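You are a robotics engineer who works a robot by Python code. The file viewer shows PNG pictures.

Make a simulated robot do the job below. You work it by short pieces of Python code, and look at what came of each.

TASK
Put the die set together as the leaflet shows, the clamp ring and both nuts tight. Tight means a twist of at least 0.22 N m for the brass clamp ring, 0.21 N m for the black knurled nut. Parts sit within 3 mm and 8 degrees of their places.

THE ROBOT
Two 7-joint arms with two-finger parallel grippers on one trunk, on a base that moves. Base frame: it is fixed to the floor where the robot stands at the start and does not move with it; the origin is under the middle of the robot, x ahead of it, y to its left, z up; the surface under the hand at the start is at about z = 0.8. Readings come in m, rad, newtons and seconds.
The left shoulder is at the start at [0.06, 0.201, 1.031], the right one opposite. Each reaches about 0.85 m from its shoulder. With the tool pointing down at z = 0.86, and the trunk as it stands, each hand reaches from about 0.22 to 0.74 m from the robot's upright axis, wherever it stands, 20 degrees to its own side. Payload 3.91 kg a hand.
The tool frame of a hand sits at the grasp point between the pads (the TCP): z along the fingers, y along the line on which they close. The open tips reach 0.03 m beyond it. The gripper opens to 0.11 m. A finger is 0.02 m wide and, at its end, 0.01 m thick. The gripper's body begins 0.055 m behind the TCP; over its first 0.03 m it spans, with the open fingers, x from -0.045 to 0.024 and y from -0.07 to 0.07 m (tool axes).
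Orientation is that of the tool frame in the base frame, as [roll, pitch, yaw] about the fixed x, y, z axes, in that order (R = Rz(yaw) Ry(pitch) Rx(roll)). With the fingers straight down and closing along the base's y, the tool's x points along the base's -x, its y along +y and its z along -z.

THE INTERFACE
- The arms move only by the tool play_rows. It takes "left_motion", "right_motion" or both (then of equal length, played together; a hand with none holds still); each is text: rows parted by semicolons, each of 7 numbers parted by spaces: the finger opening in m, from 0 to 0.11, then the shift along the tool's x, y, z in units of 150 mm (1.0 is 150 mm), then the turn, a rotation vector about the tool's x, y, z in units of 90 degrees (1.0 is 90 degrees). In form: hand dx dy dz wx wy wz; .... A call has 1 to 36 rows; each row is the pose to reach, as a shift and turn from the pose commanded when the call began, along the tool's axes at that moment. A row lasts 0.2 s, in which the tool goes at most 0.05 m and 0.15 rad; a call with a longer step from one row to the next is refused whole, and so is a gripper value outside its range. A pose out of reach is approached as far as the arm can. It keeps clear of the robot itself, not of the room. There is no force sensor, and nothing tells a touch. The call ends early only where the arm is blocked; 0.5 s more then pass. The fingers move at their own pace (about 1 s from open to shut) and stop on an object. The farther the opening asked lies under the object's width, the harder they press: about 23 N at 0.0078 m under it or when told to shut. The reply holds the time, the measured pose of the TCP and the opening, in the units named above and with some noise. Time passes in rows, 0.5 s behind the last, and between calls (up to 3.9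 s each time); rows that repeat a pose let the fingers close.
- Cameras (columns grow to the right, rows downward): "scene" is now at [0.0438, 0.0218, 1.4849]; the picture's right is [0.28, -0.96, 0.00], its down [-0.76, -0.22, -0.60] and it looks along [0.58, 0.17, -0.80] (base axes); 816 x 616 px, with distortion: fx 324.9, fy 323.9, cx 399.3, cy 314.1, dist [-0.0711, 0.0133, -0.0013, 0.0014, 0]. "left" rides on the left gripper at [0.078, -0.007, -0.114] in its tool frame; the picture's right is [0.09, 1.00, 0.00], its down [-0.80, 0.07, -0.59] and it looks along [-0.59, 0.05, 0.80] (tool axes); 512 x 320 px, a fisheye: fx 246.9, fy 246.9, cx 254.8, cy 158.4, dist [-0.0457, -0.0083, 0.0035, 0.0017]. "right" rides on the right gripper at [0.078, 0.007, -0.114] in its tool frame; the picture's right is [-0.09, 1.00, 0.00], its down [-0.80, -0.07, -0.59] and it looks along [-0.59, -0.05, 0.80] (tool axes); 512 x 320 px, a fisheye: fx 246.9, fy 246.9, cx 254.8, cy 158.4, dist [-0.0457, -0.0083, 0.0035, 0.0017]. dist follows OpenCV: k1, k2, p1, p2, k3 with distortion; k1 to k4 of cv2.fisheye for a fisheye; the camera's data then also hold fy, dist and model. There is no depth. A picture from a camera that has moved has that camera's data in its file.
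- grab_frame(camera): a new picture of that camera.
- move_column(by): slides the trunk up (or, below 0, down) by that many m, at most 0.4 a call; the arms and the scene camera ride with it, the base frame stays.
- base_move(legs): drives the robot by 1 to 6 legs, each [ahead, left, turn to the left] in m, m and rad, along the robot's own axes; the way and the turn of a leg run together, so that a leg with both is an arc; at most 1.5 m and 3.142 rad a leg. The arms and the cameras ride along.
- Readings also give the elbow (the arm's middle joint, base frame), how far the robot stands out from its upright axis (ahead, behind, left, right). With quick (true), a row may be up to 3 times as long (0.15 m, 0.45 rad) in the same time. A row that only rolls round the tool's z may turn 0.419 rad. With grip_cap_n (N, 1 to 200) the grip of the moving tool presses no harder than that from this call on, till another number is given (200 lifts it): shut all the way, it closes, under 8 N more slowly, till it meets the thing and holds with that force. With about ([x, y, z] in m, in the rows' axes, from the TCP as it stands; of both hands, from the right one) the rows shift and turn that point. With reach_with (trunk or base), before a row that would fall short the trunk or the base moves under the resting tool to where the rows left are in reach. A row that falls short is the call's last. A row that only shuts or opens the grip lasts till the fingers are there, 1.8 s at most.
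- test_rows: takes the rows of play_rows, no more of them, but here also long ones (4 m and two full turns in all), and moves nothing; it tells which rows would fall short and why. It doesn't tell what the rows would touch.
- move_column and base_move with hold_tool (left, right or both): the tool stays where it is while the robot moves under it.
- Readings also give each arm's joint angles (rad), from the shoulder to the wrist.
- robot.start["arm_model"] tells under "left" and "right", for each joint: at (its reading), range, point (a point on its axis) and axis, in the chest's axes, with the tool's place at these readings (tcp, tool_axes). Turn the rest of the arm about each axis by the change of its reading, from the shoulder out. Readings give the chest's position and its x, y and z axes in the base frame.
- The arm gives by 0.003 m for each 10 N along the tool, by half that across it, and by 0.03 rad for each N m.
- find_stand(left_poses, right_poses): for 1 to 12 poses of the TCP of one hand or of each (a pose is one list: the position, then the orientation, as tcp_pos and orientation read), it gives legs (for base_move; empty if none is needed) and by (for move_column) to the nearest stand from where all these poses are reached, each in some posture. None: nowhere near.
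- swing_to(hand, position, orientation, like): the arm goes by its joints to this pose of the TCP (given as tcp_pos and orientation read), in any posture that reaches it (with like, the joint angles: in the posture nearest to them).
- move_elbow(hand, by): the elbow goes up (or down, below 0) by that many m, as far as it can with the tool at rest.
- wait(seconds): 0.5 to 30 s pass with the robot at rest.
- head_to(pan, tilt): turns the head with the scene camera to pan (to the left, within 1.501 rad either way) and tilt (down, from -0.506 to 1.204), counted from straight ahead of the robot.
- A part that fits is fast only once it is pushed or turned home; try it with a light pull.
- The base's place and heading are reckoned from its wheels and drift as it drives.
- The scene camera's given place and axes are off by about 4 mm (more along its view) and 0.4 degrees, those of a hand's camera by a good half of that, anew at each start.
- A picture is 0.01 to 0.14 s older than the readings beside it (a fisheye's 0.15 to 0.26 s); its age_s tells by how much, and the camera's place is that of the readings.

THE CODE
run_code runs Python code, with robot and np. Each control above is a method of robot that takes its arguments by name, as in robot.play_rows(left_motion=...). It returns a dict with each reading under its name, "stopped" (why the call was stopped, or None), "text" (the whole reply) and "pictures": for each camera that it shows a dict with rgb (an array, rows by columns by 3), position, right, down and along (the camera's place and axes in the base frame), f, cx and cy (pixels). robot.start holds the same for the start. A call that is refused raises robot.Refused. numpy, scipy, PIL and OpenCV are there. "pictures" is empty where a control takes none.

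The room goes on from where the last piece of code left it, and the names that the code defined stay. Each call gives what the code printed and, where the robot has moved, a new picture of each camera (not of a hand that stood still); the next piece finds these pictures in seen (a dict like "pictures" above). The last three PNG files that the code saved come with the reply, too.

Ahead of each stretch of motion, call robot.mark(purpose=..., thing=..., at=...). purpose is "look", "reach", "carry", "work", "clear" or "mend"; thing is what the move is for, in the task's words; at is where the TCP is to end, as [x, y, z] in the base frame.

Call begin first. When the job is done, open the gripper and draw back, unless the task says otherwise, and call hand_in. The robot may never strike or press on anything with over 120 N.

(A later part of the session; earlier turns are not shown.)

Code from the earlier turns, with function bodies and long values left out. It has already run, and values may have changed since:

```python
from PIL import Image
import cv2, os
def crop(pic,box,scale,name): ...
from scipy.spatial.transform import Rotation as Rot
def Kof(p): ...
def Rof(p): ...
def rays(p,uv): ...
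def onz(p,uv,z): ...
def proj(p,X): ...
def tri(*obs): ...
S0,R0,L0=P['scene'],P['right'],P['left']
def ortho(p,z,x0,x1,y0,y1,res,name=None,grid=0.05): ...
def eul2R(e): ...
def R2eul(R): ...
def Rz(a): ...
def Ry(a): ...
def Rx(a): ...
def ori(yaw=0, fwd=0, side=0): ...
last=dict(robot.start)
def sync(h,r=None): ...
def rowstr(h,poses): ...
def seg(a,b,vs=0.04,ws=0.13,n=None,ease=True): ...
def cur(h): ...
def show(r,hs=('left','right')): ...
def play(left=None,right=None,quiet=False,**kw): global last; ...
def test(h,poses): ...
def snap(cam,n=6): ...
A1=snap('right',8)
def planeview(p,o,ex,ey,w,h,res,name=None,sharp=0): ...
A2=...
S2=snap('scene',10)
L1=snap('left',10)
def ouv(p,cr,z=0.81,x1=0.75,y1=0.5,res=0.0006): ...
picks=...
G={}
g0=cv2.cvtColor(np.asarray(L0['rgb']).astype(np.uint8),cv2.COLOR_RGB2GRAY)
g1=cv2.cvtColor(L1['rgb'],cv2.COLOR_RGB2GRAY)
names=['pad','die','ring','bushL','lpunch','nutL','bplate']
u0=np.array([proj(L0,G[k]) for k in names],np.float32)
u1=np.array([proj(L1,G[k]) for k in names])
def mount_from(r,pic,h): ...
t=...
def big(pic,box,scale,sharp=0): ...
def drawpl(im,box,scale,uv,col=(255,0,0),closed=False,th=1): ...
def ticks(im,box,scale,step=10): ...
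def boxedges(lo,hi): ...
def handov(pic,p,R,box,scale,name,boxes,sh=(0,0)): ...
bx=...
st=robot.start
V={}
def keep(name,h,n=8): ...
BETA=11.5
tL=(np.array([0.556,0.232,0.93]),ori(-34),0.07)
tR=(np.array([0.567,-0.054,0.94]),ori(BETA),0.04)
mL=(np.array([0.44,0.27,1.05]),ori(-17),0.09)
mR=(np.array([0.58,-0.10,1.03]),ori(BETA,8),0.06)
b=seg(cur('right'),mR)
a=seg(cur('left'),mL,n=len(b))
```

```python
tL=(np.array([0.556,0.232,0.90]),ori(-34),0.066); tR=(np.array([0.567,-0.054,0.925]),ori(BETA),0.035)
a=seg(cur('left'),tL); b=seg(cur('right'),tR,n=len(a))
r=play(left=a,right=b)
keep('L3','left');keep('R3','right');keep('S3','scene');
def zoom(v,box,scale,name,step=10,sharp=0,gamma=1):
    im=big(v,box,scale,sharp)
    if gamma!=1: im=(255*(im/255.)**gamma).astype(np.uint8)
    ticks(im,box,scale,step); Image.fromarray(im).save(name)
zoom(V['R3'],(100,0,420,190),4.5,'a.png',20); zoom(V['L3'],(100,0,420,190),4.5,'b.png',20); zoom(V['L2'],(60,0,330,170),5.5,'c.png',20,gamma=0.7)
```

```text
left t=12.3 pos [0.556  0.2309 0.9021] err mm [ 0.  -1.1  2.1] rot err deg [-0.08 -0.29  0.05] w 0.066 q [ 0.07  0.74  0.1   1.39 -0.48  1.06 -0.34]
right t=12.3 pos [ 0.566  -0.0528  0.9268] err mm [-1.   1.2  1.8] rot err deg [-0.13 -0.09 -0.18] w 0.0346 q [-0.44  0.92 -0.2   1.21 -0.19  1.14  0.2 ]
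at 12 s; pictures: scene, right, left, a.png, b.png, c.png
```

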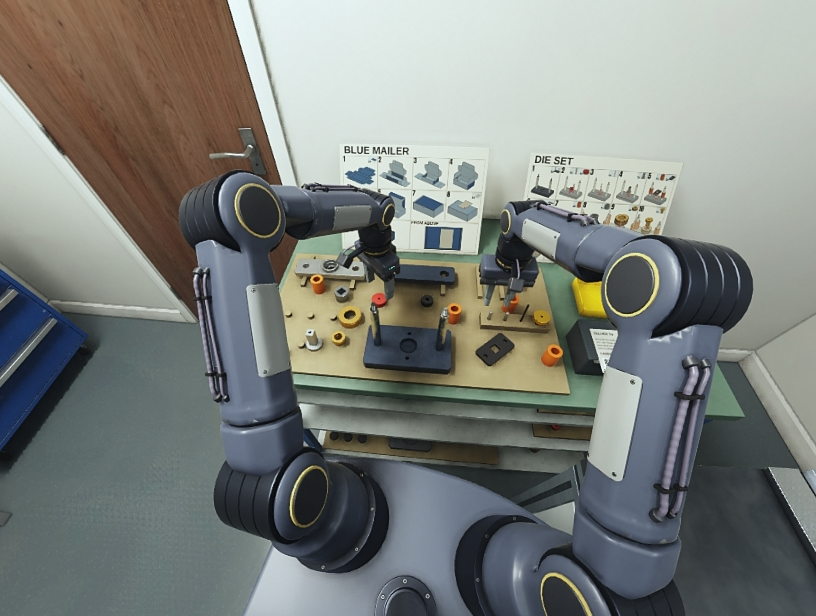

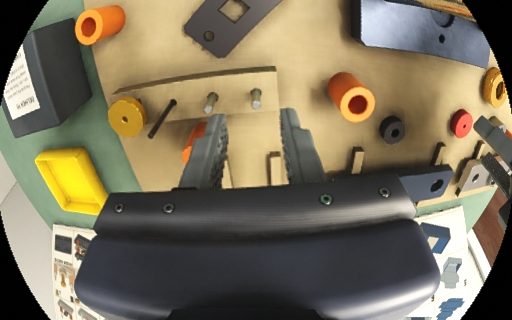

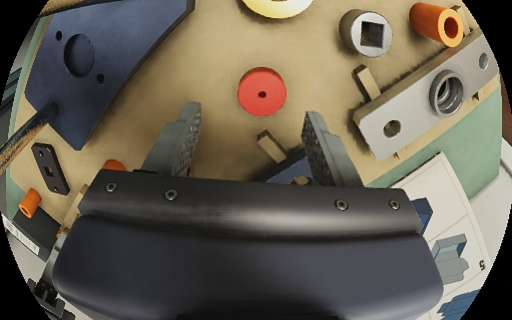

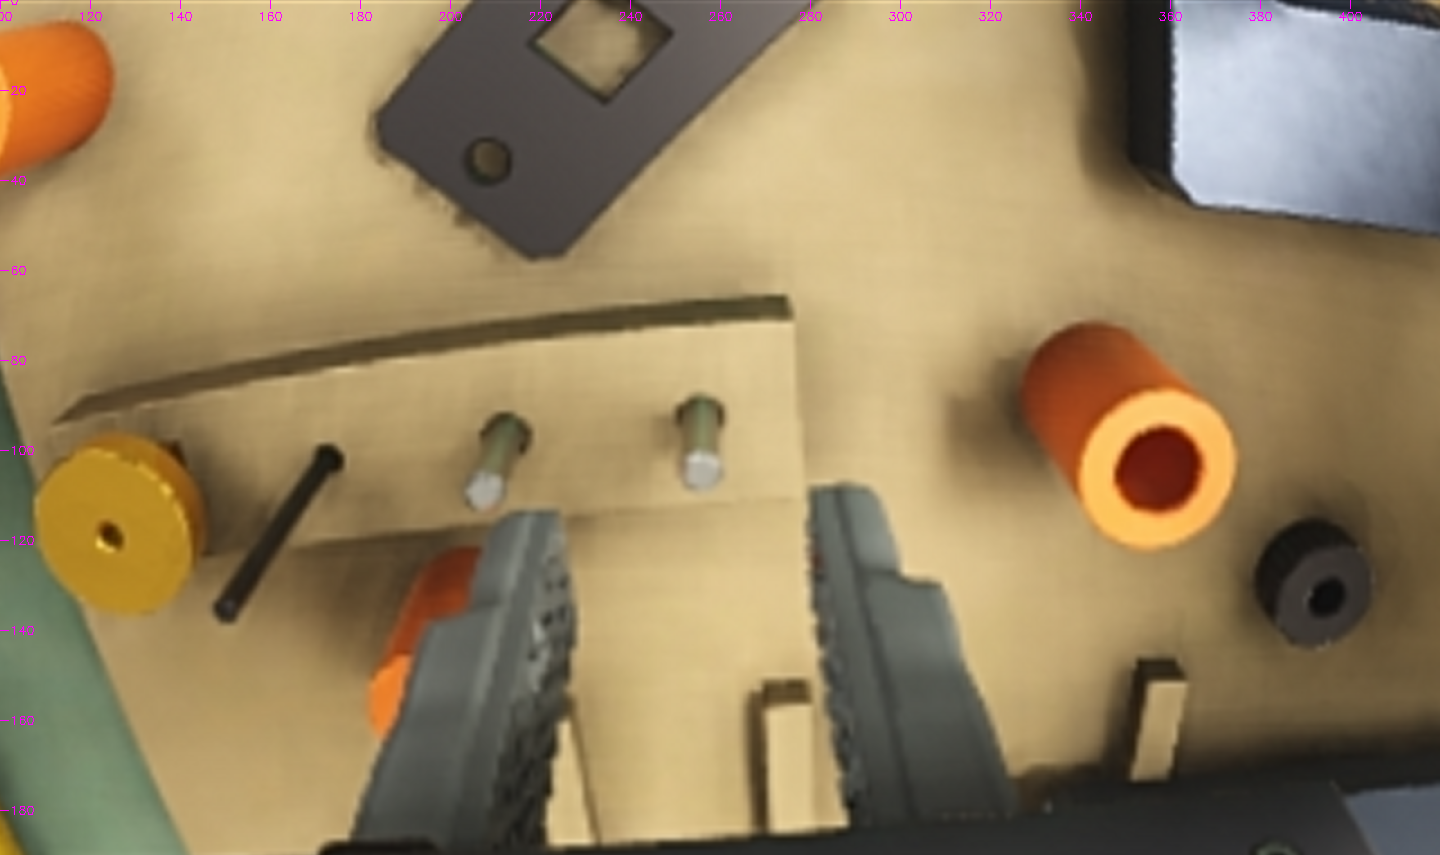

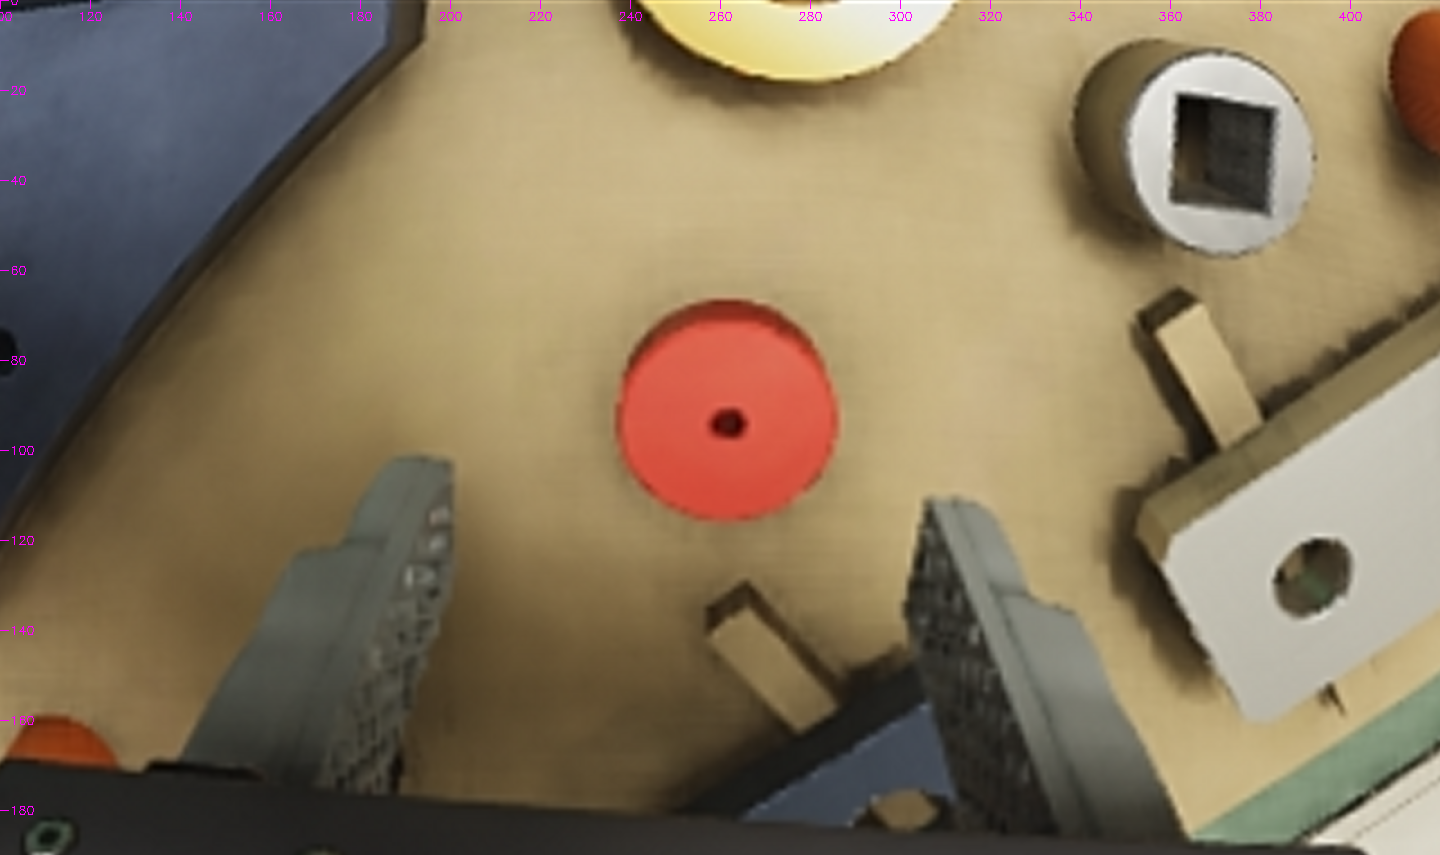

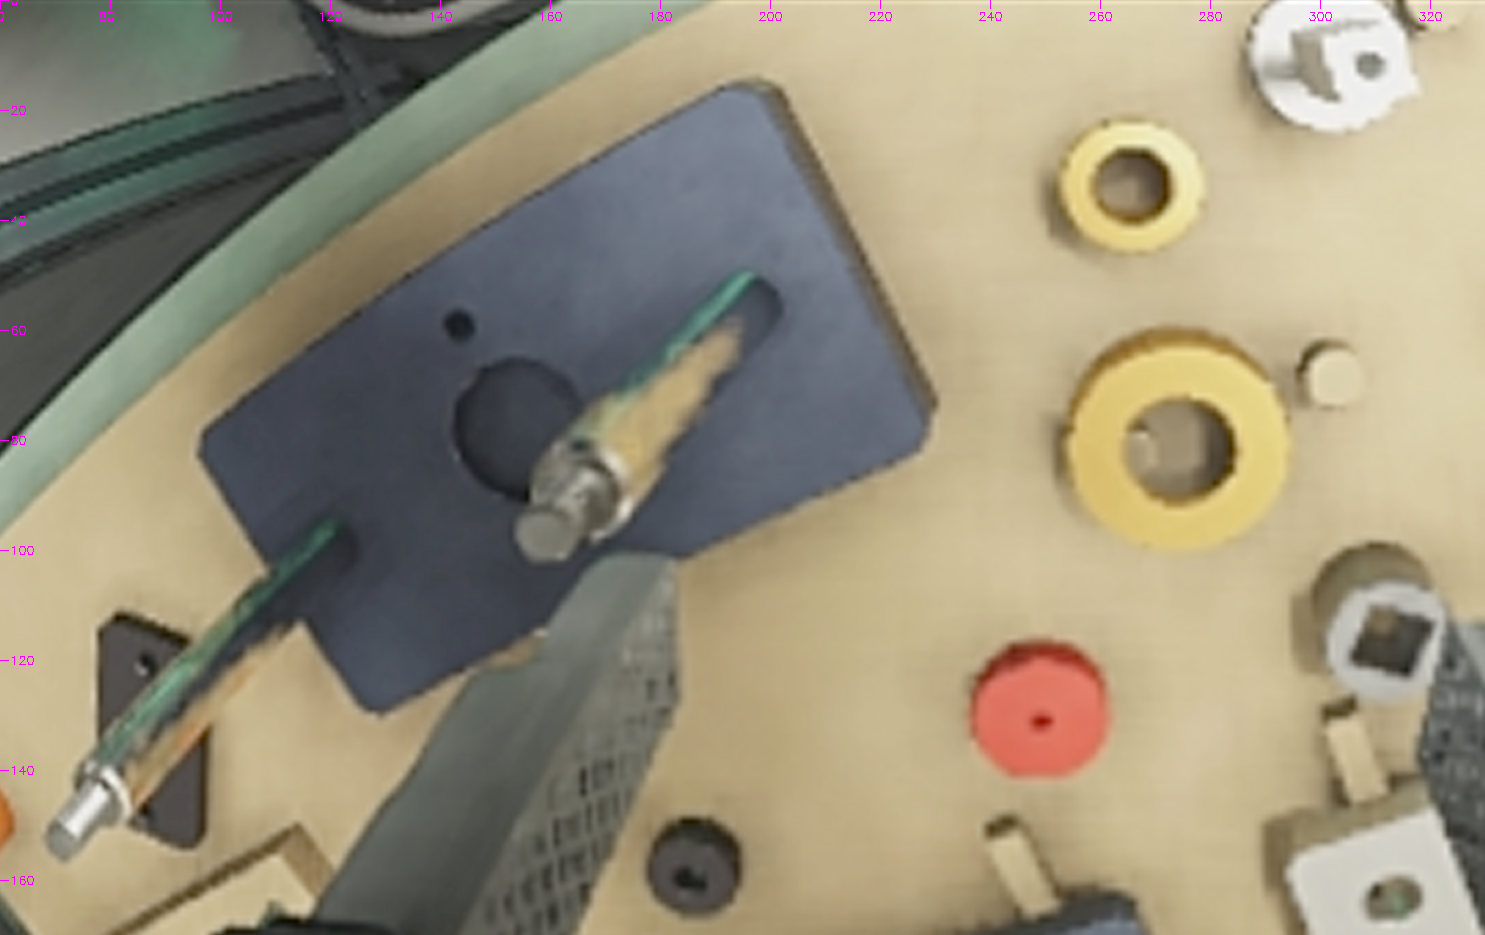

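```python
from scipy.optimize import least_squares
from scipy.ndimage import map_coordinates
MOUNT={c:np.zeros(6) for c in ('scene','left','right')}; VOFF={}
def apply(p,d):
    R=Rof(p); q=dict(p); q['position']=np.array(p['position'])+R@d[:3]; R2=R@Rot.from_rotvec(d[3:]).as_matrix()
    q['right'],q['down'],q['along']=R2.T; return q
def C(name):
    v=V[name]; return apply(v,MOUNT[v['cam']]+VOFF.get(name,np.zeros(6)))
OBS={}
for k,v in picks.items():
    for n_,c in zip(('S0','R0','L0'),v):
        if c: OBS[(n_,k)]=(ouv(V[n_],c),1.0)
man=dict(R3=dict(dow1=(256.2,104.4),dow2=(207.8,108.9),rod=(150.4,135.1),upunch=(124.2,118.9),spA=(357.1,104.2),nutR=(394.7,132.7),bp1=(208.4,35.6),bplate=(233.6,8.4),pad=(463,123),topR=(437,186),hfar=(441,38),spC=(88,30)),
L3=dict(pad=(261.8,94),die=(372,34),silR=(391.6,128.2),hfar=(100,78),hnear=(58,36),pocket=(80,55),spD=(451,27),boss=(446,95),bplate=(50,169)),
L2=dict(hnear=(143.5,59.3),pocket=(154.2,77.8),postL=(159.5,96.9),postR=(71.5,153.6),bushL=(265.8,33.8),ring=(274.4,81.8),pad=(249.3,130.9),nutR=(185.5,159.5),lpunch=(309.1,11.8),die=(312.9,116.7),silR=(313.3,163.3),spD=(362,120)),
R2=dict(dow1=(295.5,45.5),dow2=(259.5,46.5),rod=(225,62),upunch=(189,55),spA=(364,50),spB=(248,86),nutR=(390,76),pad=(446,76),topR=(361,125),silR=(461,124),die=(479,90),ring=(478,50)))
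for n_,d in man.items():
    for k,uv in d.items(): OBS[(n_,k)]=(np.array(uv,float),1.0)
def fastproj(p,R,o,X):
    c=(X-o)@R
    if p['model']=='fisheye':
        r=np.hypot(c[:,0],c[:,1])+1e-12; th=np.arctan2(r,c[:,2]); k=p['dist']
        td=th*(1+k[0]*th**2+k[1]*th**4+k[2]*th**6+k[3]*th**8)
        return np.c_[p['f']*td*c[:,0]/r+p['cx'],p['fy']*td*c[:,1]/r+p['cy']]
    x=c[:,0]/c[:,2];y=c[:,1]/c[:,2];r2=x*x+y*y;k1,k2,p1,p2,k3=p['dist'];s=1+k1*r2+k2*r2**2+k3*r2**3
    return np.c_[p['f']*(x*s+2*p1*x*y+p2*(r2+2*x*x))+p['cx'],p['fy']*(y*s+p1*(r2+2*y*y)+2*p2*x*y)+p['cy']]
def BA(vp=0.0005,vr=0.0012,verbose=True):
    views=sorted({a for a,b in OBS}); pts=sorted({b for a,b in OBS}); cams=['scene','left','right']
    x0=np.r_[np.concatenate([MOUNT[c] for c in cams]),np.concatenate([VOFF.get(v,np.zeros(6)) for v in views]),np.concatenate([G[k] for k in pts])]
    D={v:(np.array([pts.index(b) for a,b in OBS if a==v]),np.array([OBS[a,b][0] for a,b in OBS if a==v]),np.array([OBS[a,b][1] for a,b in OBS if a==v]),Rof(V[v]),np.array(V[v]['position'])) for v in views}
    nv=len(views); sm=np.r_[[0.004]*3,[0.007]*3,([0.0022]*3+[0.004]*3)*2]; sv=np.tile([vp]*3+[vr]*3,nv)
    X0=np.array([G[k] for k in pts])
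    def f(x,raw=False):
        X=x[18+6*nv:].reshape(-1,3);out=[]
        for i,v in enumerate(views):
            idx,uv,s,R,o=D[v]; d=x[6*cams.index(V[v]['cam']):][:6]+x[18+6*i:24+6*i]
            e=fastproj(V[v],R@Rot.from_rotvec(d[3:]).as_matrix(),o+R@d[:3],X[idx])-uv
            if raw: out.append(e); continue
            e=e/s[:,None]; n=np.linalg.norm(e,axis=1)[:,None]+1e-9
            out.append((e/n*np.sqrt(4*np.log1p(n*n/4))).ravel())
        if raw: return out
        return np.r_[np.concatenate(out),x[:18]/sm,x[18:18+6*nv]/sv,(X-X0).ravel()/0.05]
    s=least_squares(f,x0,x_scale=0.001,max_nfev=40); x=s.x
    cov=np.linalg.inv(s.jac.T@s.jac); sd=np.sqrt(np.diag(cov))
    for i,c in enumerate(cams):
        MOUNT[c]=x[6*i:6*i+6].copy(); print(c,'mount mm',np.round(x[6*i:6*i+3]*1e3,2),'deg',np.round(np.degrees(x[6*i+3:6*i+6]),2),'sd',np.round(sd[6*i:6*i+6]*1e3,1))
    E=f(x,True)
    for i,v in enumerate(views):
        VOFF[v]=x[18+6*i:24+6*i].copy(); e=np.linalg.norm(E[i],axis=1)
        if verbose: print(v,np.round(VOFF[v]*1e3,1),'n',len(e),'med px %.2f'%np.median(e),[(pts[j],round(float(q),1)) for j,q,s_ in zip(D[v][0],e,D[v][2]) if q>2.5*s_])
    for i,k in enumerate(pts): G[k]=x[18+6*nv+3*i:][:3].copy()
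    return {k:sd[18+6*nv+3*i:][:3] for i,k in enumerate(pts)}
sd=BA()
for k in G: print(k,G[k],np.round(sd[k]*1e3,1))
```

```text
scene mount mm [-2.81 -0.31 -1.12] deg [-0.02 -0.39 -0.05] sd [2.9 2.9 2.3 3.9 3.7 3.3]
left mount mm [0.26 2.54 2.91] deg [-0.11  0.2  -0.14] sd [1.6 1.5 1.5 2.6 2.7 2.8]
right mount mm [ 1.47 -1.45 -1.48] deg [-0.14 -0.11  0.06] sd [1.5 1.5 1.5 2.6 2.5 2.7]
L0 [ 0.2 -0.3  0.1  0.6  0.7  0.3] n 25 med px 0.34 []
L2 [-0.2  0.3  0.  -0.6 -0.4 -0.2] n 12 med px 0.26 []
L3 [ 0.   0.1  0.  -0.2  0.  -0.3] n 9 med px 0.42 []
R0 [-0.1  0.1 -0.  -0.3 -0.1 -0.3] n 30 med px 0.22 []
R2 [-0.4  0.2  0.2 -0.5 -0.7  0. ] n 12 med px 0.88 [('ring', 2.8)]
R3 [ 0.5 -0.4 -0.2  0.5  0.7  0.3] n 12 med px 0.54 [('topR', 82.4)]
S0 [-0.  -0.  -0.  -0.  -0.2 -0. ] n 30 med px 0.27 []
pocket [0.4338 0.122  0.8339] [1.5 1.6 2.4]
hfar [0.4667 0.1284 0.8362] [1.5 1.6 2.1]
hnear [0.4    0.1153 0.837 ] [1.5 1.6 2.3]
postL [0.4201 0.1929 0.982 ] [1.7 1.6 2.4]
postR [0.448  0.0516 0.9828] [1.8 1.6 2.3]
pad [0.5589 0.2367 0.8246] [1.7 1.6 2.4]
dow1 [ 0.5678 -0.0497  0.8607] [2.1 1.6 3.6]
dow2 [ 0.5757 -0.0893  0.8598] [2.3 1.7 3.7]
rod [ 0.5809 -0.126   0.8992] [2.3 1.9 3.3]
upunch [ 0.5923 -0.1725  0.8562] [2.5 2.3 3.8]
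spA [0.5562 0.0375 0.8572] [2.1 2.1 3.9]
spB [ 0.6302 -0.0973  0.8574] [4.4 1.8 6.7]
spC [ 0.5024 -0.2073  0.8524] [2.  2.6 3.4]
spD [0.5541 0.4111 0.8562] [2.3 2.8 3.5]
die [0.5455 0.338  0.8387] [2.  2.  3.2]
ring [0.4821 0.2893 0.8331] [2.3 1.9 3.7]
bushL [0.4112 0.2908 0.835 ] [2.  1.9 4. ]
lpunch [0.3866 0.3464 0.8645] [1.9 2.1 4. ]
nutL [0.3377 0.4072 0.8253] [2.4 3.3 5.7]
nutR [0.5924 0.1139 0.8253] [1.9 1.7 2.5]
bplate [ 0.4936 -0.0781  0.8162] [1.6 1.7 2.7]
bp1 [ 0.5201 -0.0973  0.8239] [1.9 1.8 4. ]
bp2 [ 0.4664 -0.058   0.8213] [3.  2.2 5.2]
cornerFL [0.2844 0.468  0.8078] [2.3 4.1 6.4]
cornerFR [ 0.427  -0.2544  0.8114] [3.2 4.  6.4]
peg1 [0.4518 0.4528 0.8151] [3.6 4.2 6.6]
peg2 [0.4642 0.3947 0.8135] [3.5 3.4 6.1]
peg4 [0.3636 0.4355 0.8143] [2.7 3.7 6.2]
topR [0.6818 0.0877 0.8403] [4.2 2.8 5.2]
silR [0.6338 0.3317 0.8403] [2.8 2.2 3.5]
boss [0.6236 0.4021 0.8425] [4.3 3.9 5.2]
at 12 s; pictures: none, as the robot has not moved
```

```python
del OBS[('R3','topR')]
def nominal_mount(h):
    a=np.radians(36.5); s=5 if h=='right' else -5
    al=np.array([-np.sin(a),0,np.cos(a)]); ri=np.array([0,1.,0]); dn=np.cross(al,ri)
    return Rz(s)@np.array([0.078,0,-0.114]), Rz(s)@np.array([ri,dn,al]).T
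NM={h:nominal_mount(h) for h in ('left','right')}
def tcp_of(p,h=None):
    h=h or p['cam']; t,Rm=NM[h]; R=Rof(p)@Rm.T; return np.array(p['position'])-R@t,R
def rv(R): return np.degrees(Rot.from_matrix(R).as_rotvec())
for n_ in ('L2','L3','R2','R3'):
    v=V[n_]; p,R=tcp_of(v); print(n_,'cam-cmd',np.round((p-v['cmd'][0])*1e3,2),np.round(rv(R@v['cmd'][1].T),2),'| read-cmd',np.round((v['tcp'][0]-v['cmd'][0])*1e3,2),np.round(rv(v['tcp'][1]@v['cmd'][1].T),2))
def edgesearch(img,uv,nrm,rng,sig=None,pol=None):
    s=np.arange(-rng-0.5,rng+0.51,0.125)
    P_=uv[:,None,:]+s[None,:,None]*nrm[:,None,:]
    prof=np.stack([map_coordinates(img[...,c],[P_[...,1],P_[...,0]],order=3,prefilter=False,mode='nearest') for c in range(3)],-1)
    d=prof[:,8:]-prof[:,:-8]; g=np.linalg.norm(d,axis=2); sc=s[4:-4]
    if pol: g=g*(np.sign(d.sum(2))==pol)
    sig=sig or rng
    pk=np.zeros_like(g);pk[:,1:-1]=g[:,1:-1]*((g[:,1:-1]>=g[:,:-2])&(g[:,1:-1]>=g[:,2:]))
    j=np.argmax(pk*np.exp(-0.5*(sc/sig)**2),axis=1); j=np.clip(j,1,len(sc)-2); i=np.arange(len(j))
    a,b,c=g[i,j-1],g[i,j],g[i,j+1]; off=np.clip(0.5*(a-c)/np.minimum(a-2*b+c,-1e-9),-1,1)*0.125
    H,W=img.shape[:2]; ok=(uv[:,0]>1.5)&(uv[:,0]<W-2.5)&(uv[:,1]>1.0)&(uv[:,1]<H-2.5)&(pk[i,j]>0)
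    return sc[j]+off,b*ok
from scipy.ndimage import spline_filter
def spl(name):
    v=V[name]
    if 'spl' not in v: v['spl']=np.stack([spline_filter(np.asarray(v['rgb'],float)[...,c],3) for c in range(3)],-1)
    return v['spl']
def fitcurve(name,model,x0,free,rngs=(2.5,1.5,1.0),gmin=10,cam=None,mask=None,pol=None,prior=None):
    # model(x)->(points,tangents) in 3D
    p=cam or C(name);R=Rof(p);o=np.array(p['position']);img=spl(name);x=np.array(x0,float);free=list(free)
    for rng in rngs:
        X,T=model(x);uv=fastproj(p,R,o,X);t=fastproj(p,R,o,X+T*1e-5)-uv;t/=np.linalg.norm(t,axis=1)[:,None]+1e-12
        n=np.c_[t[:,1],-t[:,0]]
        s,g=edgesearch(img,uv,n,rng,pol=pol);ok=g>gmin
        if mask is not None: ok&=mask(uv)
        if ok.sum()<max(6,len(free)+2): return None
        e=uv+s[:,None]*n; w=np.sqrt(np.minimum(g[ok]/40,1)); xs=np.array(x0,float)
        def f(z):
            y=x.copy();y[free]=z; r_=((fastproj(p,R,o,model(y)[0])-e)*n).sum(1)[ok]*w
            return r_ if prior is None else np.r_[r_,0.25*(z-xs[free])/np.array(prior)]
        sol=least_squares(f,x[free],loss='cauchy',f_scale=0.25,x_scale=0.001);x[free]=sol.x
    res=((fastproj(p,R,o,model(x)[0])-e)*n).sum(1)[ok]
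    return dict(x=x,inl=float(np.sum(np.abs(res)<0.4)/len(uv)),rms=float(np.median(np.abs(res))),e=e[ok],uv=fastproj(p,R,o,model(x)[0]))
def circ(x,N=48,a0=0,a1=360):
    a=np.radians(np.linspace(a0,a1,N,endpoint=False));return np.c_[x[0]+x[3]*np.cos(a),x[1]+x[3]*np.sin(a),np.full(N,x[2])],np.c_[-np.sin(a),np.cos(a),0*a]
def rect(x,N=12,m=0.8):  # x,y,z,hx,hy,yaw(rad)
    s=np.linspace(-m,m,N);o=np.ones(N)
    Q=np.r_[np.c_[o,s],np.c_[-s,o],np.c_[-o,-s],np.c_[s,-o]]*[x[3],x[4]];T=np.repeat([[0,1.],[-1,0],[0,-1],[1,0]],N,0)
    c,s_=np.cos(x[5]),np.sin(x[5]);M=np.array([[c,s_],[-s_,c]])
    return np.c_[Q@M+x[:2],np.full(4*N,x[2])],np.c_[T@M,np.zeros(4*N)]
def sheet(items,name,cols=8,size=190):
    tiles=[]
    for n_,k,fr in items:
        uv=fr['uv'];c=(uv.min(0)+uv.max(0))/2;h=max((uv.max(0)-uv.min(0)).max()/2*1.35,7)
        box=(c[0]-h,c[1]-h,c[0]+h+0.01,c[1]+h+0.01);sc=size/(2*h);im=big(V[n_],box,sc)[:size,:size];im=np.ascontiguousarray((255*(im/255.)**0.75).astype(np.uint8))
        for q in uv: cv2.circle(im,tuple(((q-box[:2])*sc*16).round().astype(int).tolist()),12,(0,255,255),-1,cv2.LINE_AA,4)
        cv2.putText(im,'%s %s %.2f'%(n_,k,fr['inl']),(2,12),0,0.45,(255,0,255),1);t=np.zeros((size,size,3),np.uint8);t[:im.shape[0],:im.shape[1]]=im;tiles.append(t)
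    while len(tiles)%cols: tiles.append(np.zeros((size,size,3),np.uint8))
    Image.fromarray(np.vstack([np.hstack(tiles[i:i+cols]) for i in range(0,len(tiles),cols)])).save(name)
RAD=dict(pocket=0.0205,hfar=0.0042,hnear=0.0042,pad=0.0195,dow1=0.003,dow2=0.003,upunch=0.018,spA=0.015,spB=0.015,spC=0.015,spD=0.015,die=0.016,ring=0.027,bushL=0.0165,nutL=0.015,nutR=0.015,bp1=0.0045,bp2=0.0045,topR=0.012,silR=0.009,postL=0.004,postR=0.004)
its=[]
for k in RAD:
    for n_ in ('L1','L2','L3','R0','R2','R3'):
        if (('L0' if n_=='L1' else n_),k) not in OBS: continue
        fr=fitcurve(n_,circ,[*G[k],RAD[k]],[0,1,3],prior=[0.003,0.003,0.002])
        if fr: its.append((n_,k,fr)); print(n_,k,np.round((fr['x'][:2]-G[k][:2])*1e3,2),'r %.2f'%(fr['x'][3]*1e3),'inl %.2f'%fr['inl'])
sheet(its[:40],'a.png');sheet(its[40:],'b.png')
```

```text
L2 cam-cmd [-1.7  -0.89  0.26] [ 0.17 -0.23  0.13] | read-cmd [-1.5 -1.9  1.2] [ 0.08 -0.26  0.12]
L3 cam-cmd [-1.05 -0.49  1.23] [-0.04 -0.08  0.09] | read-cmd [ 0.  -1.1  2.1] [-0.08 -0.29  0.05]
R2 cam-cmd [-0.58  3.02  2.52] [-0.08  0.18 -0.17] | read-cmd [-0.1  2.7  0.8] [ 0.08  0.05 -0.05]
R3 cam-cmd [0.54 1.14 3.29] [-0.16 -0.16 -0.2 ] | read-cmd [-1.   1.2  1.8] [-0.13 -0.09 -0.18]
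L1 pocket [ 0.77 -0.43] r 20.32 inl 0.77
L2 pocket [0.44 0.03] r 20.92 inl 0.65
L3 pocket [-1.35 -1.92] r 21.16 inl 0.79
R0 pocket [-0.12  0.32] r 21.11 inl 0.85
L3 hfar [-0.3  -0.38] r 4.89 inl 0.75
R0 hfar [-0.1  -0.04] r 4.16 inl 1.00
R3 hfar [0.87 0.65] r 4.80 inl 0.98
L1 hnear [0.3  0.81] r 4.49 inl 1.00
L2 hnear [-0.5   1.25] r 4.49 inl 1.00
L3 hnear [-0.07  0.23] r 4.93 inl 1.00
R0 hnear [ 0.09 -0.35] r 4.41 inl 1.00
L1 pad [ 0.94 -0.17] r 19.83 inl 0.85
L2 pad [ 0.31 -0.45] r 20.10 inl 0.77
L3 pad [ 0.39 -0.34] r 20.23 inl 0.75
R0 pad [0.39 0.8 ] r 19.76 inl 0.85
R2 pad [-0.08  0.97] r 19.87 inl 0.88
R3 pad [1.57 3.09] r 20.06 inl 0.88
L1 dow1 [-1.25  3.61] r 2.35 inl 1.00
R0 dow1 [-2.27  1.34] r 3.23 inl 0.69
R2 dow1 [ 0.32 -0.61] r 2.96 inl 0.90
R3 dow1 [ 0.39 -0.04] r 3.46 inl 0.71
L1 dow2 [-0.07  3.01] r 2.84 inl 1.00
R0 dow2 [-0.8   1.18] r 2.91 inl 0.79
R2 dow2 [0.02 0.04] r 2.78 inl 0.90
R3 dow2 [ 0.13 -0.52] r 3.49 inl 0.62
L1 upunch [1.16 2.8 ] r 20.67 inl 0.79
R0 upunch [-1.09  0.59] r 19.74 inl 0.83
R2 upunch [-0.06  0.4 ] r 19.76 inl 0.83
R3 upunch [ 0.15 -0.07] r 19.97 inl 0.77
R0 spA [-0.98  0.38] r 17.00 inl 0.83
R2 spA [-0.3  -0.04] r 16.65 inl 0.98
R3 spA [ 0.56 -0.1 ] r 16.82 inl 0.98
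R0 spB [-0.28 -0.08] r 17.36 inl 0.88
R2 spB [-0.33 -0.77] r 16.94 inl 0.94
L1 spC [ 0.04 -1.93] r 17.48 inl 1.00
R0 spC [2.96 0.86] r 13.22 inl 0.65
R3 spC [-2.72 -0.43] r 17.33 inl 0.92
L1 spD [ 0.51 -0.82] r 16.91 inl 0.94
L2 spD [ 0.3 -0.7] r 16.99 inl 0.98
L3 spD [ 0.48 -0.17] r 16.90 inl 0.98
R0 spD [-0.63 -1.68] r 8.66 inl 1.00
L1 die [-1.12  0.41] r 17.93 inl 0.73
L2 die [-1.09 -1.08] r 17.23 inl 0.52
L3 die [-0.16  0.17] r 18.11 inl 0.85
R0 die [ 2.67 -4.46] r 14.87 inl 0.69
R2 die [-1.84  3.8 ] r 13.98 inl 0.71
L1 ring [0.65 0.74] r 28.26 inl 0.81
L2 ring [0.51 0.4 ] r 28.16 inl 0.85
R2 ring [ 0.44 -0.55] r 28.14 inl 0.90
L1 bushL [ 0.58 -0.23] r 16.35 inl 1.00
L2 bushL [0.14 0.12] r 16.39 inl 0.92
R0 bushL [-0.15 -0.  ] r 16.90 inl 0.98
L1 nutL [-0.29  0.65] r 14.39 inl 0.83
R0 nutL [-0.21  0.48] r 15.23 inl 0.77
L1 nutR [-0.27  0.27] r 15.76 inl 0.85
L2 nutR [-0.72 -0.02] r 15.57 inl 0.77
R0 nutR [-0.1  -0.24] r 15.30 inl 0.90
R2 nutR [-0.26 -0.35] r 15.26 inl 0.90
R3 nutR [1.5  0.23] r 15.38 inl 0.83
L1 bp1 [0.14 1.39] r 0.05 inl 0.88
R0 bp1 [ 1.04 -0.14] r 2.36 inl 0.83
R3 bp1 [-0.71  0.76] r 3.82 inl 0.85
L1 bp2 [-0.12  1.18] r 4.17 inl 0.85
R0 bp2 [0.32 1.1 ] r 3.93 inl 0.77
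R0 topR [-0.19 -0.29] r 12.22 inl 0.77
R2 topR [ 0.51 -1.77] r 12.83 inl 0.81
L2 silR [0.05 0.28] r 9.06 inl 0.94
L3 silR [0.36 0.12] r 9.47 inl 0.81
R0 silR [ 0.32 -0.98] r 8.76 inl 0.94
R2 silR [ 0.22 -4.69] r 8.43 inl 0.94
L2 postL [-0.19 -0.12] r 5.02 inl 0.77
R0 postL [0.24 1.09] r 3.50 inl 0.77
L1 postR [-0.36 -0.14] r 5.35 inl 0.81
L2 postR [-0.82  0.38] r 5.25 inl 0.69
R0 postR [-0.04  0.54] r 3.46 inl 0.90
at 12 s; pictures: a.png, b.png
```

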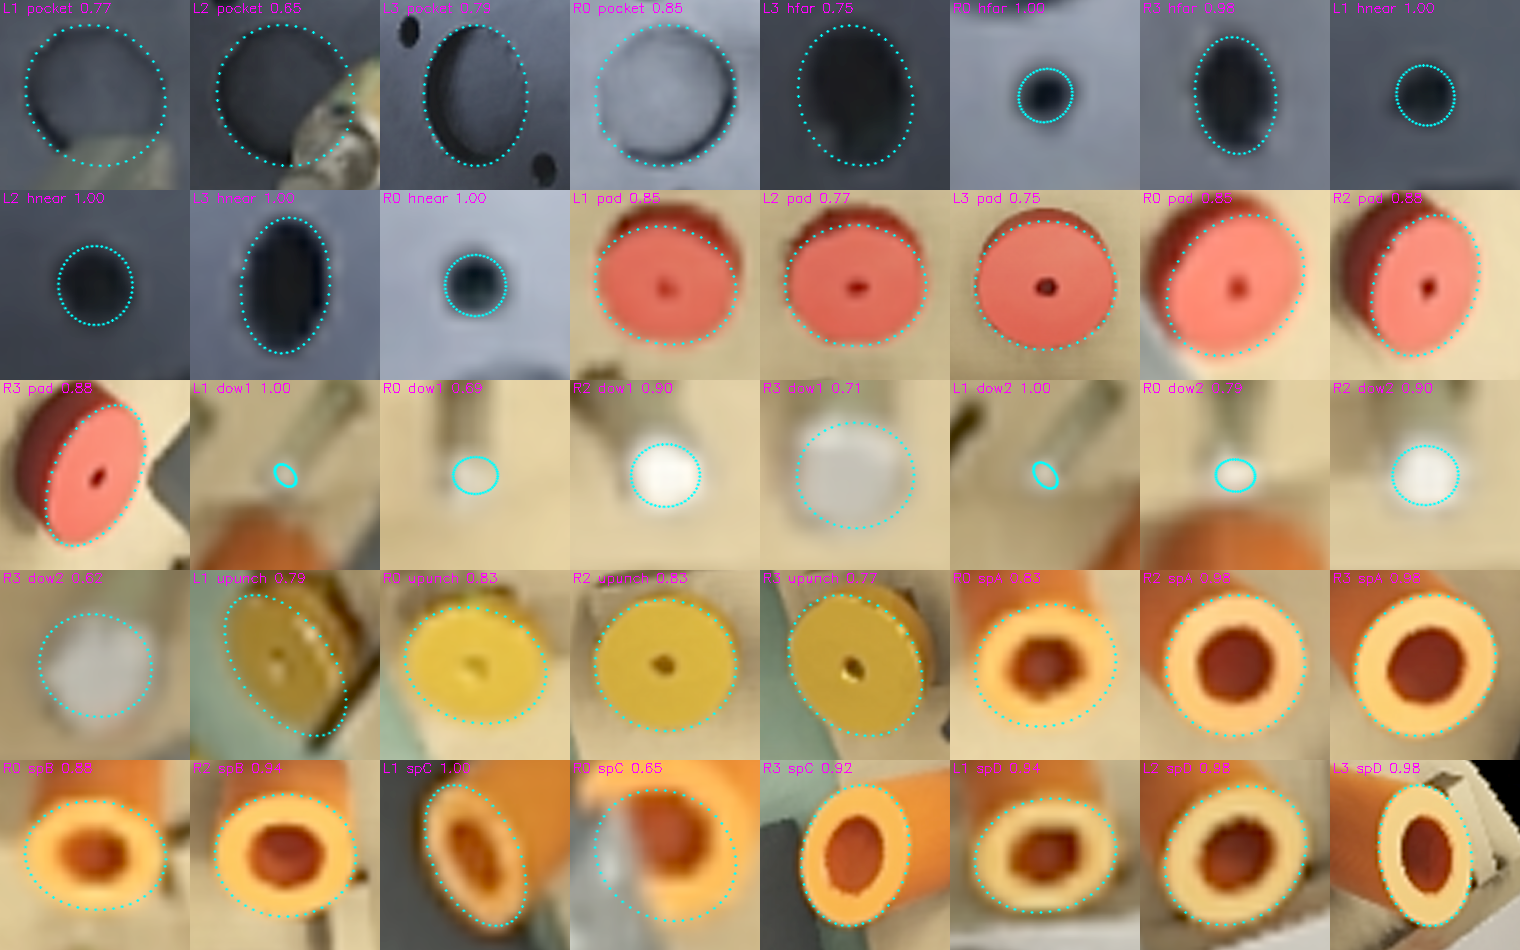

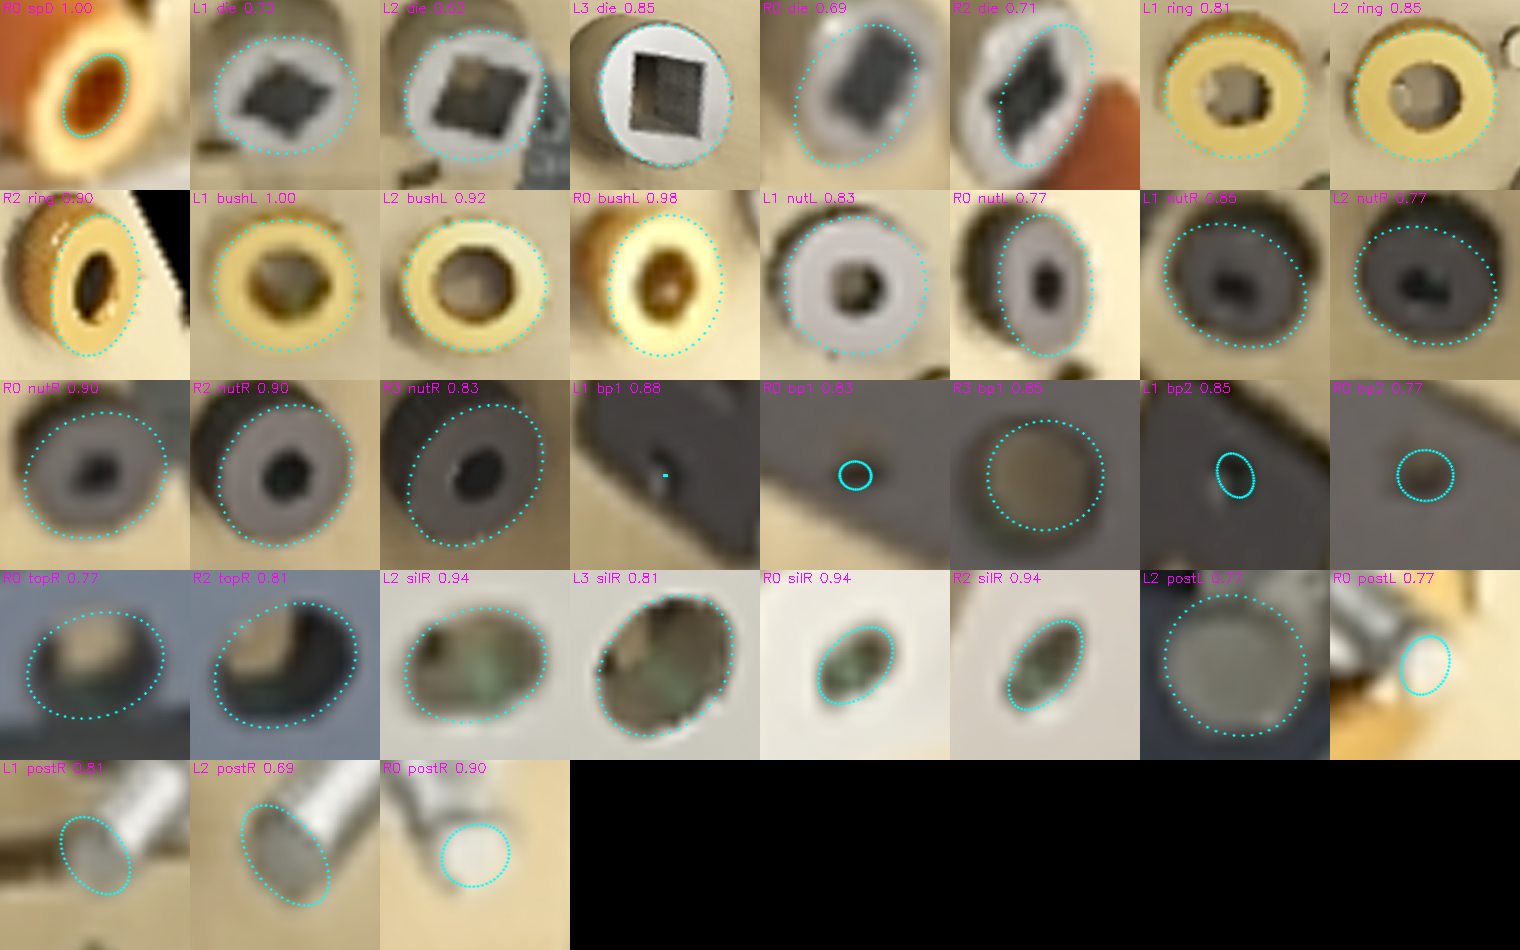

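```python
RAD.update(pocket=0.021,hfar=0.0045,hnear=0.0045,pad=0.02,upunch=0.02,spA=0.017,spB=0.017,spC=0.017,spD=0.017,die=0.018,ring=0.028,bushL=0.0165,nutL=0.015,nutR=0.015,topR=0.0125,silR=0.009,postL=0.005,postR=0.005)
good=['pocket','hfar','hnear','pad','upunch','spA','spB','spC','spD','die','ring','bushL','nutL','nutR','topR','silR']
def observe(n_,keys,inl=0.72,sig=0.2,rt=0.08,rngs=(2.5,1.5,1.0),fixr=False):
    its=[]
    for k in keys:
        uv=proj(C(n_),G[k]); H,W=V[n_]['rgb'].shape[:2]
        if not(2<uv[0]<W-2 and 2<uv[1]<H-2): continue
        fr=fitcurve(n_,circ,[*G[k],RAD[k]],[0,1] if fixr else [0,1,3],prior=[0.003,0.003]+([] if fixr else [0.001]),rngs=rngs)
        if fr and fr['inl']>inl and abs(fr['x'][3]-RAD[k])<max(rt*RAD[k],0.0006):
            OBS[(n_,k)]=(proj(C(n_),fr['x'][:3]),sig); its.append((n_,k,fr))
    return its
V['S3']['cam']='scene'
for key in [k for k in OBS if k[0]=='L0']: OBS[('L1',key[1])]=(OBS[key][0]+[0.4,0.1],1.0); del OBS[key]
VOFF['L1']=np.zeros(6)
its=[]
for n_ in ('L1','L2','L3','R0','R2','R3'):
    its+=observe(n_,[k for k in good if (n_,k) in OBS])
its+=observe('S0',[k for k in good if ('S0',k) in OBS],sig=0.25)
OBS[('R3','dow1')]=(OBS[('R3','dow1')][0],0.4);OBS[('R3','dow2')]=(OBS[('R3','dow2')][0],0.4)
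for k in ('dow1','dow2'): observe('R2',[k],sig=0.3)
for k in ('postL','postR'): observe('L2',[k],inl=0.6,sig=0.3)
sd=BA()
for k in G: print(k,G[k],np.round(sd[k]*1e3,1))
def toolcam(h,v):
    t,Rm=NM[h]; q=dict(v); q['position']=t; q['right'],q['down'],q['along']=Rm.T; return apply(q,MOUNT[h])
def fingerov(n_,box,scale,name):
    v=V[n_];tc=toolcam(v['cam'],v);w=v['w']/2;im=big(v,box,scale);ticks(im,box,scale)
    for s in (1,-1):
        for e in boxedges((-0.01,s*w,0.0),(0.01,s*(w+0.01),0.03)): drawpl(im,box,scale,proj(tc,e),(0,255,0))
    Image.fromarray(im).save(name)
fingerov('R3',(190,90,320,180),11,'a.png');fingerov('L3',(165,90,345,180),8.5,'b.png')
```

```text
scene mount mm [-3.31 -0.42  0.22] deg [ 0.02 -0.39  0.02] sd [2.3 2.3 1.7 2.9 2.9 2.7]
left mount mm [0.14 2.16 2.98] deg [-0.24  0.19 -0.13] sd [1.3 1.4 1.4 2.  2.  2.4]
right mount mm [ 2.87 -1.4  -1.73] deg [-0.15 -0.14  0.02] sd [1.2 1.3 1.3 2.1 2.  2.4]
L1 [ 0.  -0.2 -0.1  0.3 -0.3  1.2] n 25 med px 0.16 []
L2 [-0.1  0.4  0.  -0.4  0.1 -1.6] n 12 med px 0.10 []
L3 [ 0.1 -0.   0.2 -0.3  0.4  0.1] n 9 med px 0.06 []
R0 [-0.   0.2  0.1 -0.5 -0.7  0.4] n 30 med px 0.19 []
R2 [-0.5  0.4 -0.1 -1.  -0.7  0.9] n 12 med px 0.09 []
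R3 [ 0.6 -0.7 -0.1  1.2  1.2 -1.3] n 11 med px 0.09 []
S0 [-0.1 -0.   0.   0.  -0.2  0. ] n 30 med px 0.20 []
pocket [0.4334 0.1225 0.8363] [1.2 1.2 1.6]
hfar [0.4667 0.1291 0.8371] [1.2 1.2 1.6]
hnear [0.4003 0.116  0.8369] [1.1 1.2 1.6]
postL [0.4199 0.1932 0.9829] [1.3 1.3 2.1]
postR [0.4474 0.0525 0.9834] [1.3 1.5 1.7]
pad [0.5583 0.2367 0.8272] [1.3 1.2 1.7]
dow1 [ 0.5688 -0.0486  0.8583] [1.5 1.2 2.5]
dow2 [ 0.576  -0.088   0.8592] [1.5 1.2 2.4]
rod [ 0.5812 -0.125   0.8985] [2.1 1.6 3.1]
upunch [ 0.5924 -0.1713  0.8558] [1.4 1.3 1.9]
spA [0.5561 0.0389 0.8568] [1.2 1.2 1.8]
spB [ 0.6304 -0.0969  0.857 ] [1.7 1.3 2.4]
spC [ 0.4992 -0.2034  0.8566] [1.3 1.4 1.8]
spD [0.5542 0.41   0.8569] [1.5 1.5 1.8]
die [0.5455 0.3381 0.8383] [1.4 1.4 1.8]
ring [0.4827 0.2897 0.8337] [1.3 1.3 1.8]
bushL [0.4116 0.2906 0.8359] [1.3 1.3 1.9]
lpunch [0.3868 0.346  0.8659] [1.7 1.8 3.7]
nutL [0.3378 0.4076 0.8265] [1.4 1.5 2.1]
nutR [0.592  0.1142 0.8264] [1.3 1.2 1.7]
bplate [ 0.4933 -0.0769  0.8167] [1.5 1.4 2.5]
bp1 [ 0.5196 -0.096   0.8247] [1.7 1.6 3.7]
bp2 [ 0.467  -0.0572  0.8207] [2.8 2.  4.9]
cornerFL [0.2851 0.4674 0.8093] [2.1 3.7 5.9]
cornerFR [ 0.4276 -0.2538  0.8103] [3.  3.5 5.9]
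peg1 [0.4518 0.4521 0.8165] [3.4 3.9 6.3]
peg2 [0.4641 0.3943 0.8148] [3.3 3.1 5.8]
peg4 [0.3639 0.4349 0.8159] [2.5 3.4 5.8]
topR [0.684  0.0887 0.8383] [1.6 1.4 2. ]
silR [0.6357 0.3324 0.8384] [1.5 1.4 1.8]
boss [0.6236 0.4019 0.8426] [4.1 3.7 5.1]
at 12 s; pictures: a.png, b.png
```

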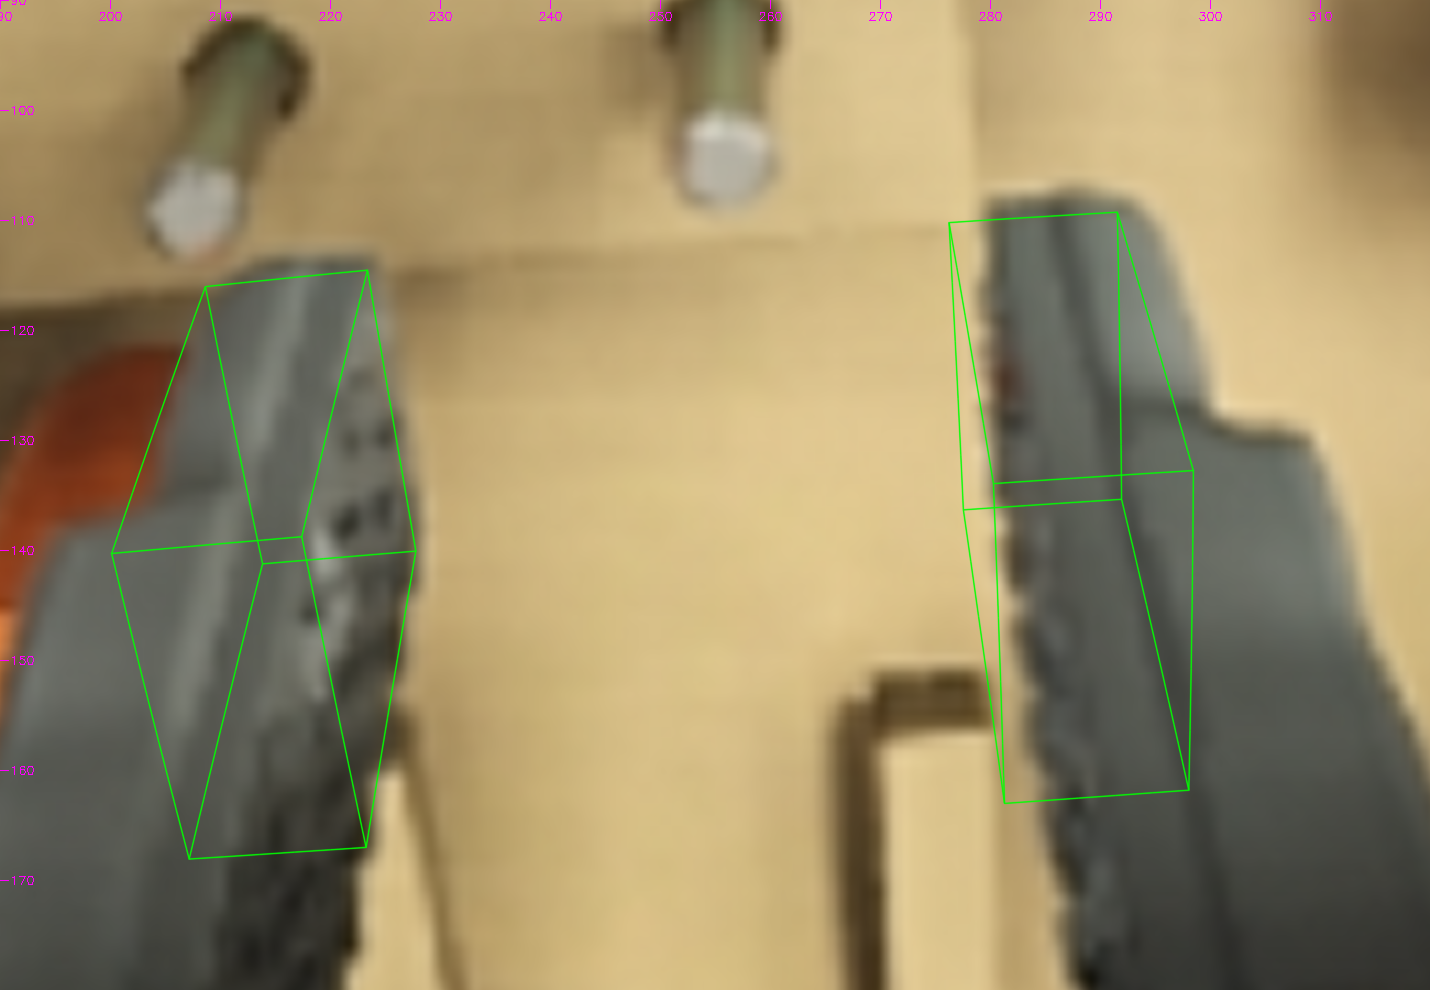

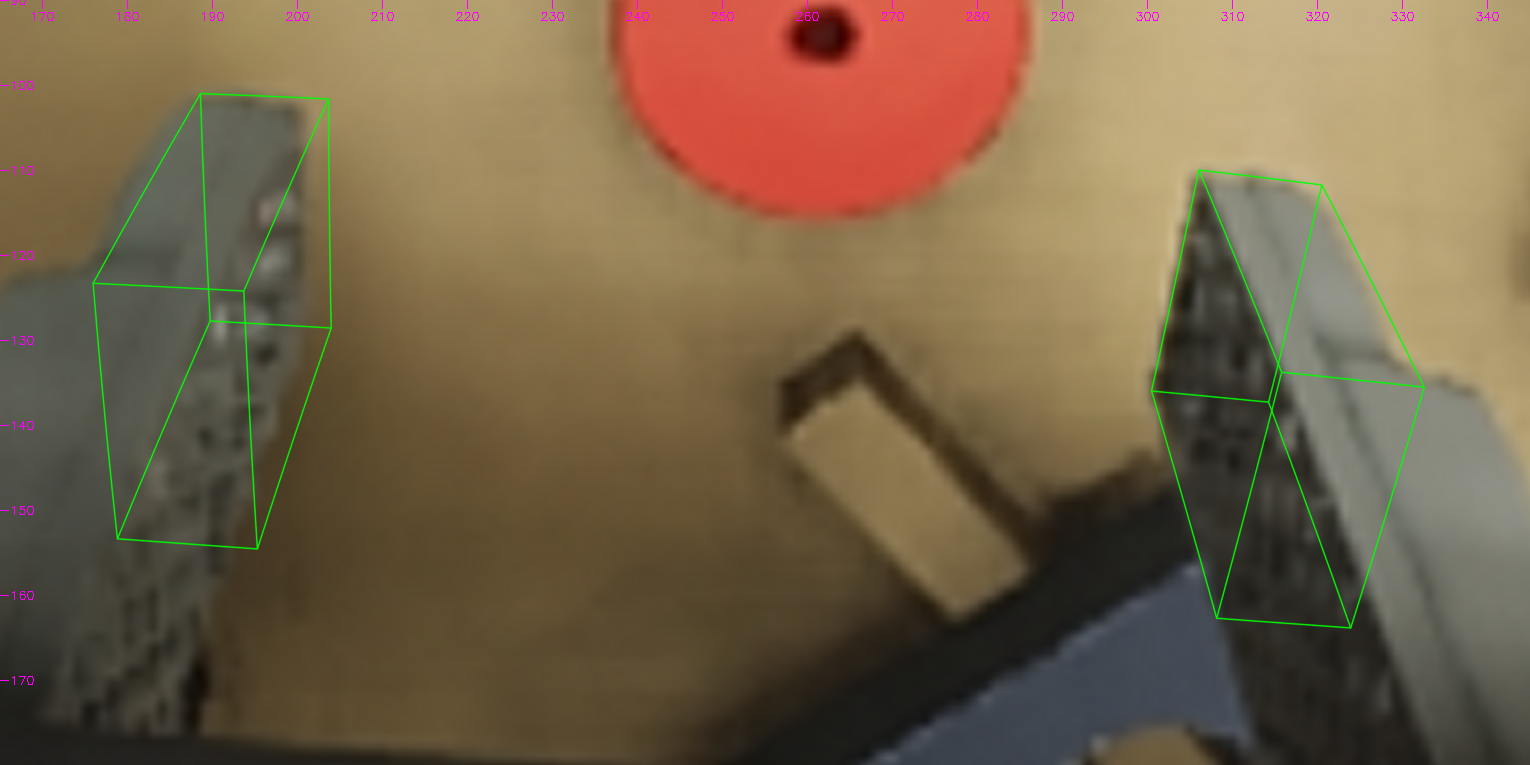

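```python
V['A1']=dict(A1,cam='right',name='A1',w=0.11);V['L1']['w']=0.11;V['R0']['w']=0.11
tiles=[]
for n_ in ('A1','R2','R3','L1','L2','L3'):
    v=V[n_];tc=toolcam(v['cam'],v)
    for s in (-1,1):
        c=np.round(proj(tc,[0.01,s*(v['w']/2+0.001),0.03]));box=(c[0]-10,c[1]-8,c[0]+10,c[1]+12);im=big(v,box,18);ticks(im,box,18,2);cv2.putText(im,n_,(150,350),0,0.7,(255,255,0),2);tiles.append(im)
Image.fromarray(np.vstack([np.hstack(tiles[i:i+4]) for i in (0,4,8)])).save('a.png')
```

```text
at 12 s; pictures: a.png
```

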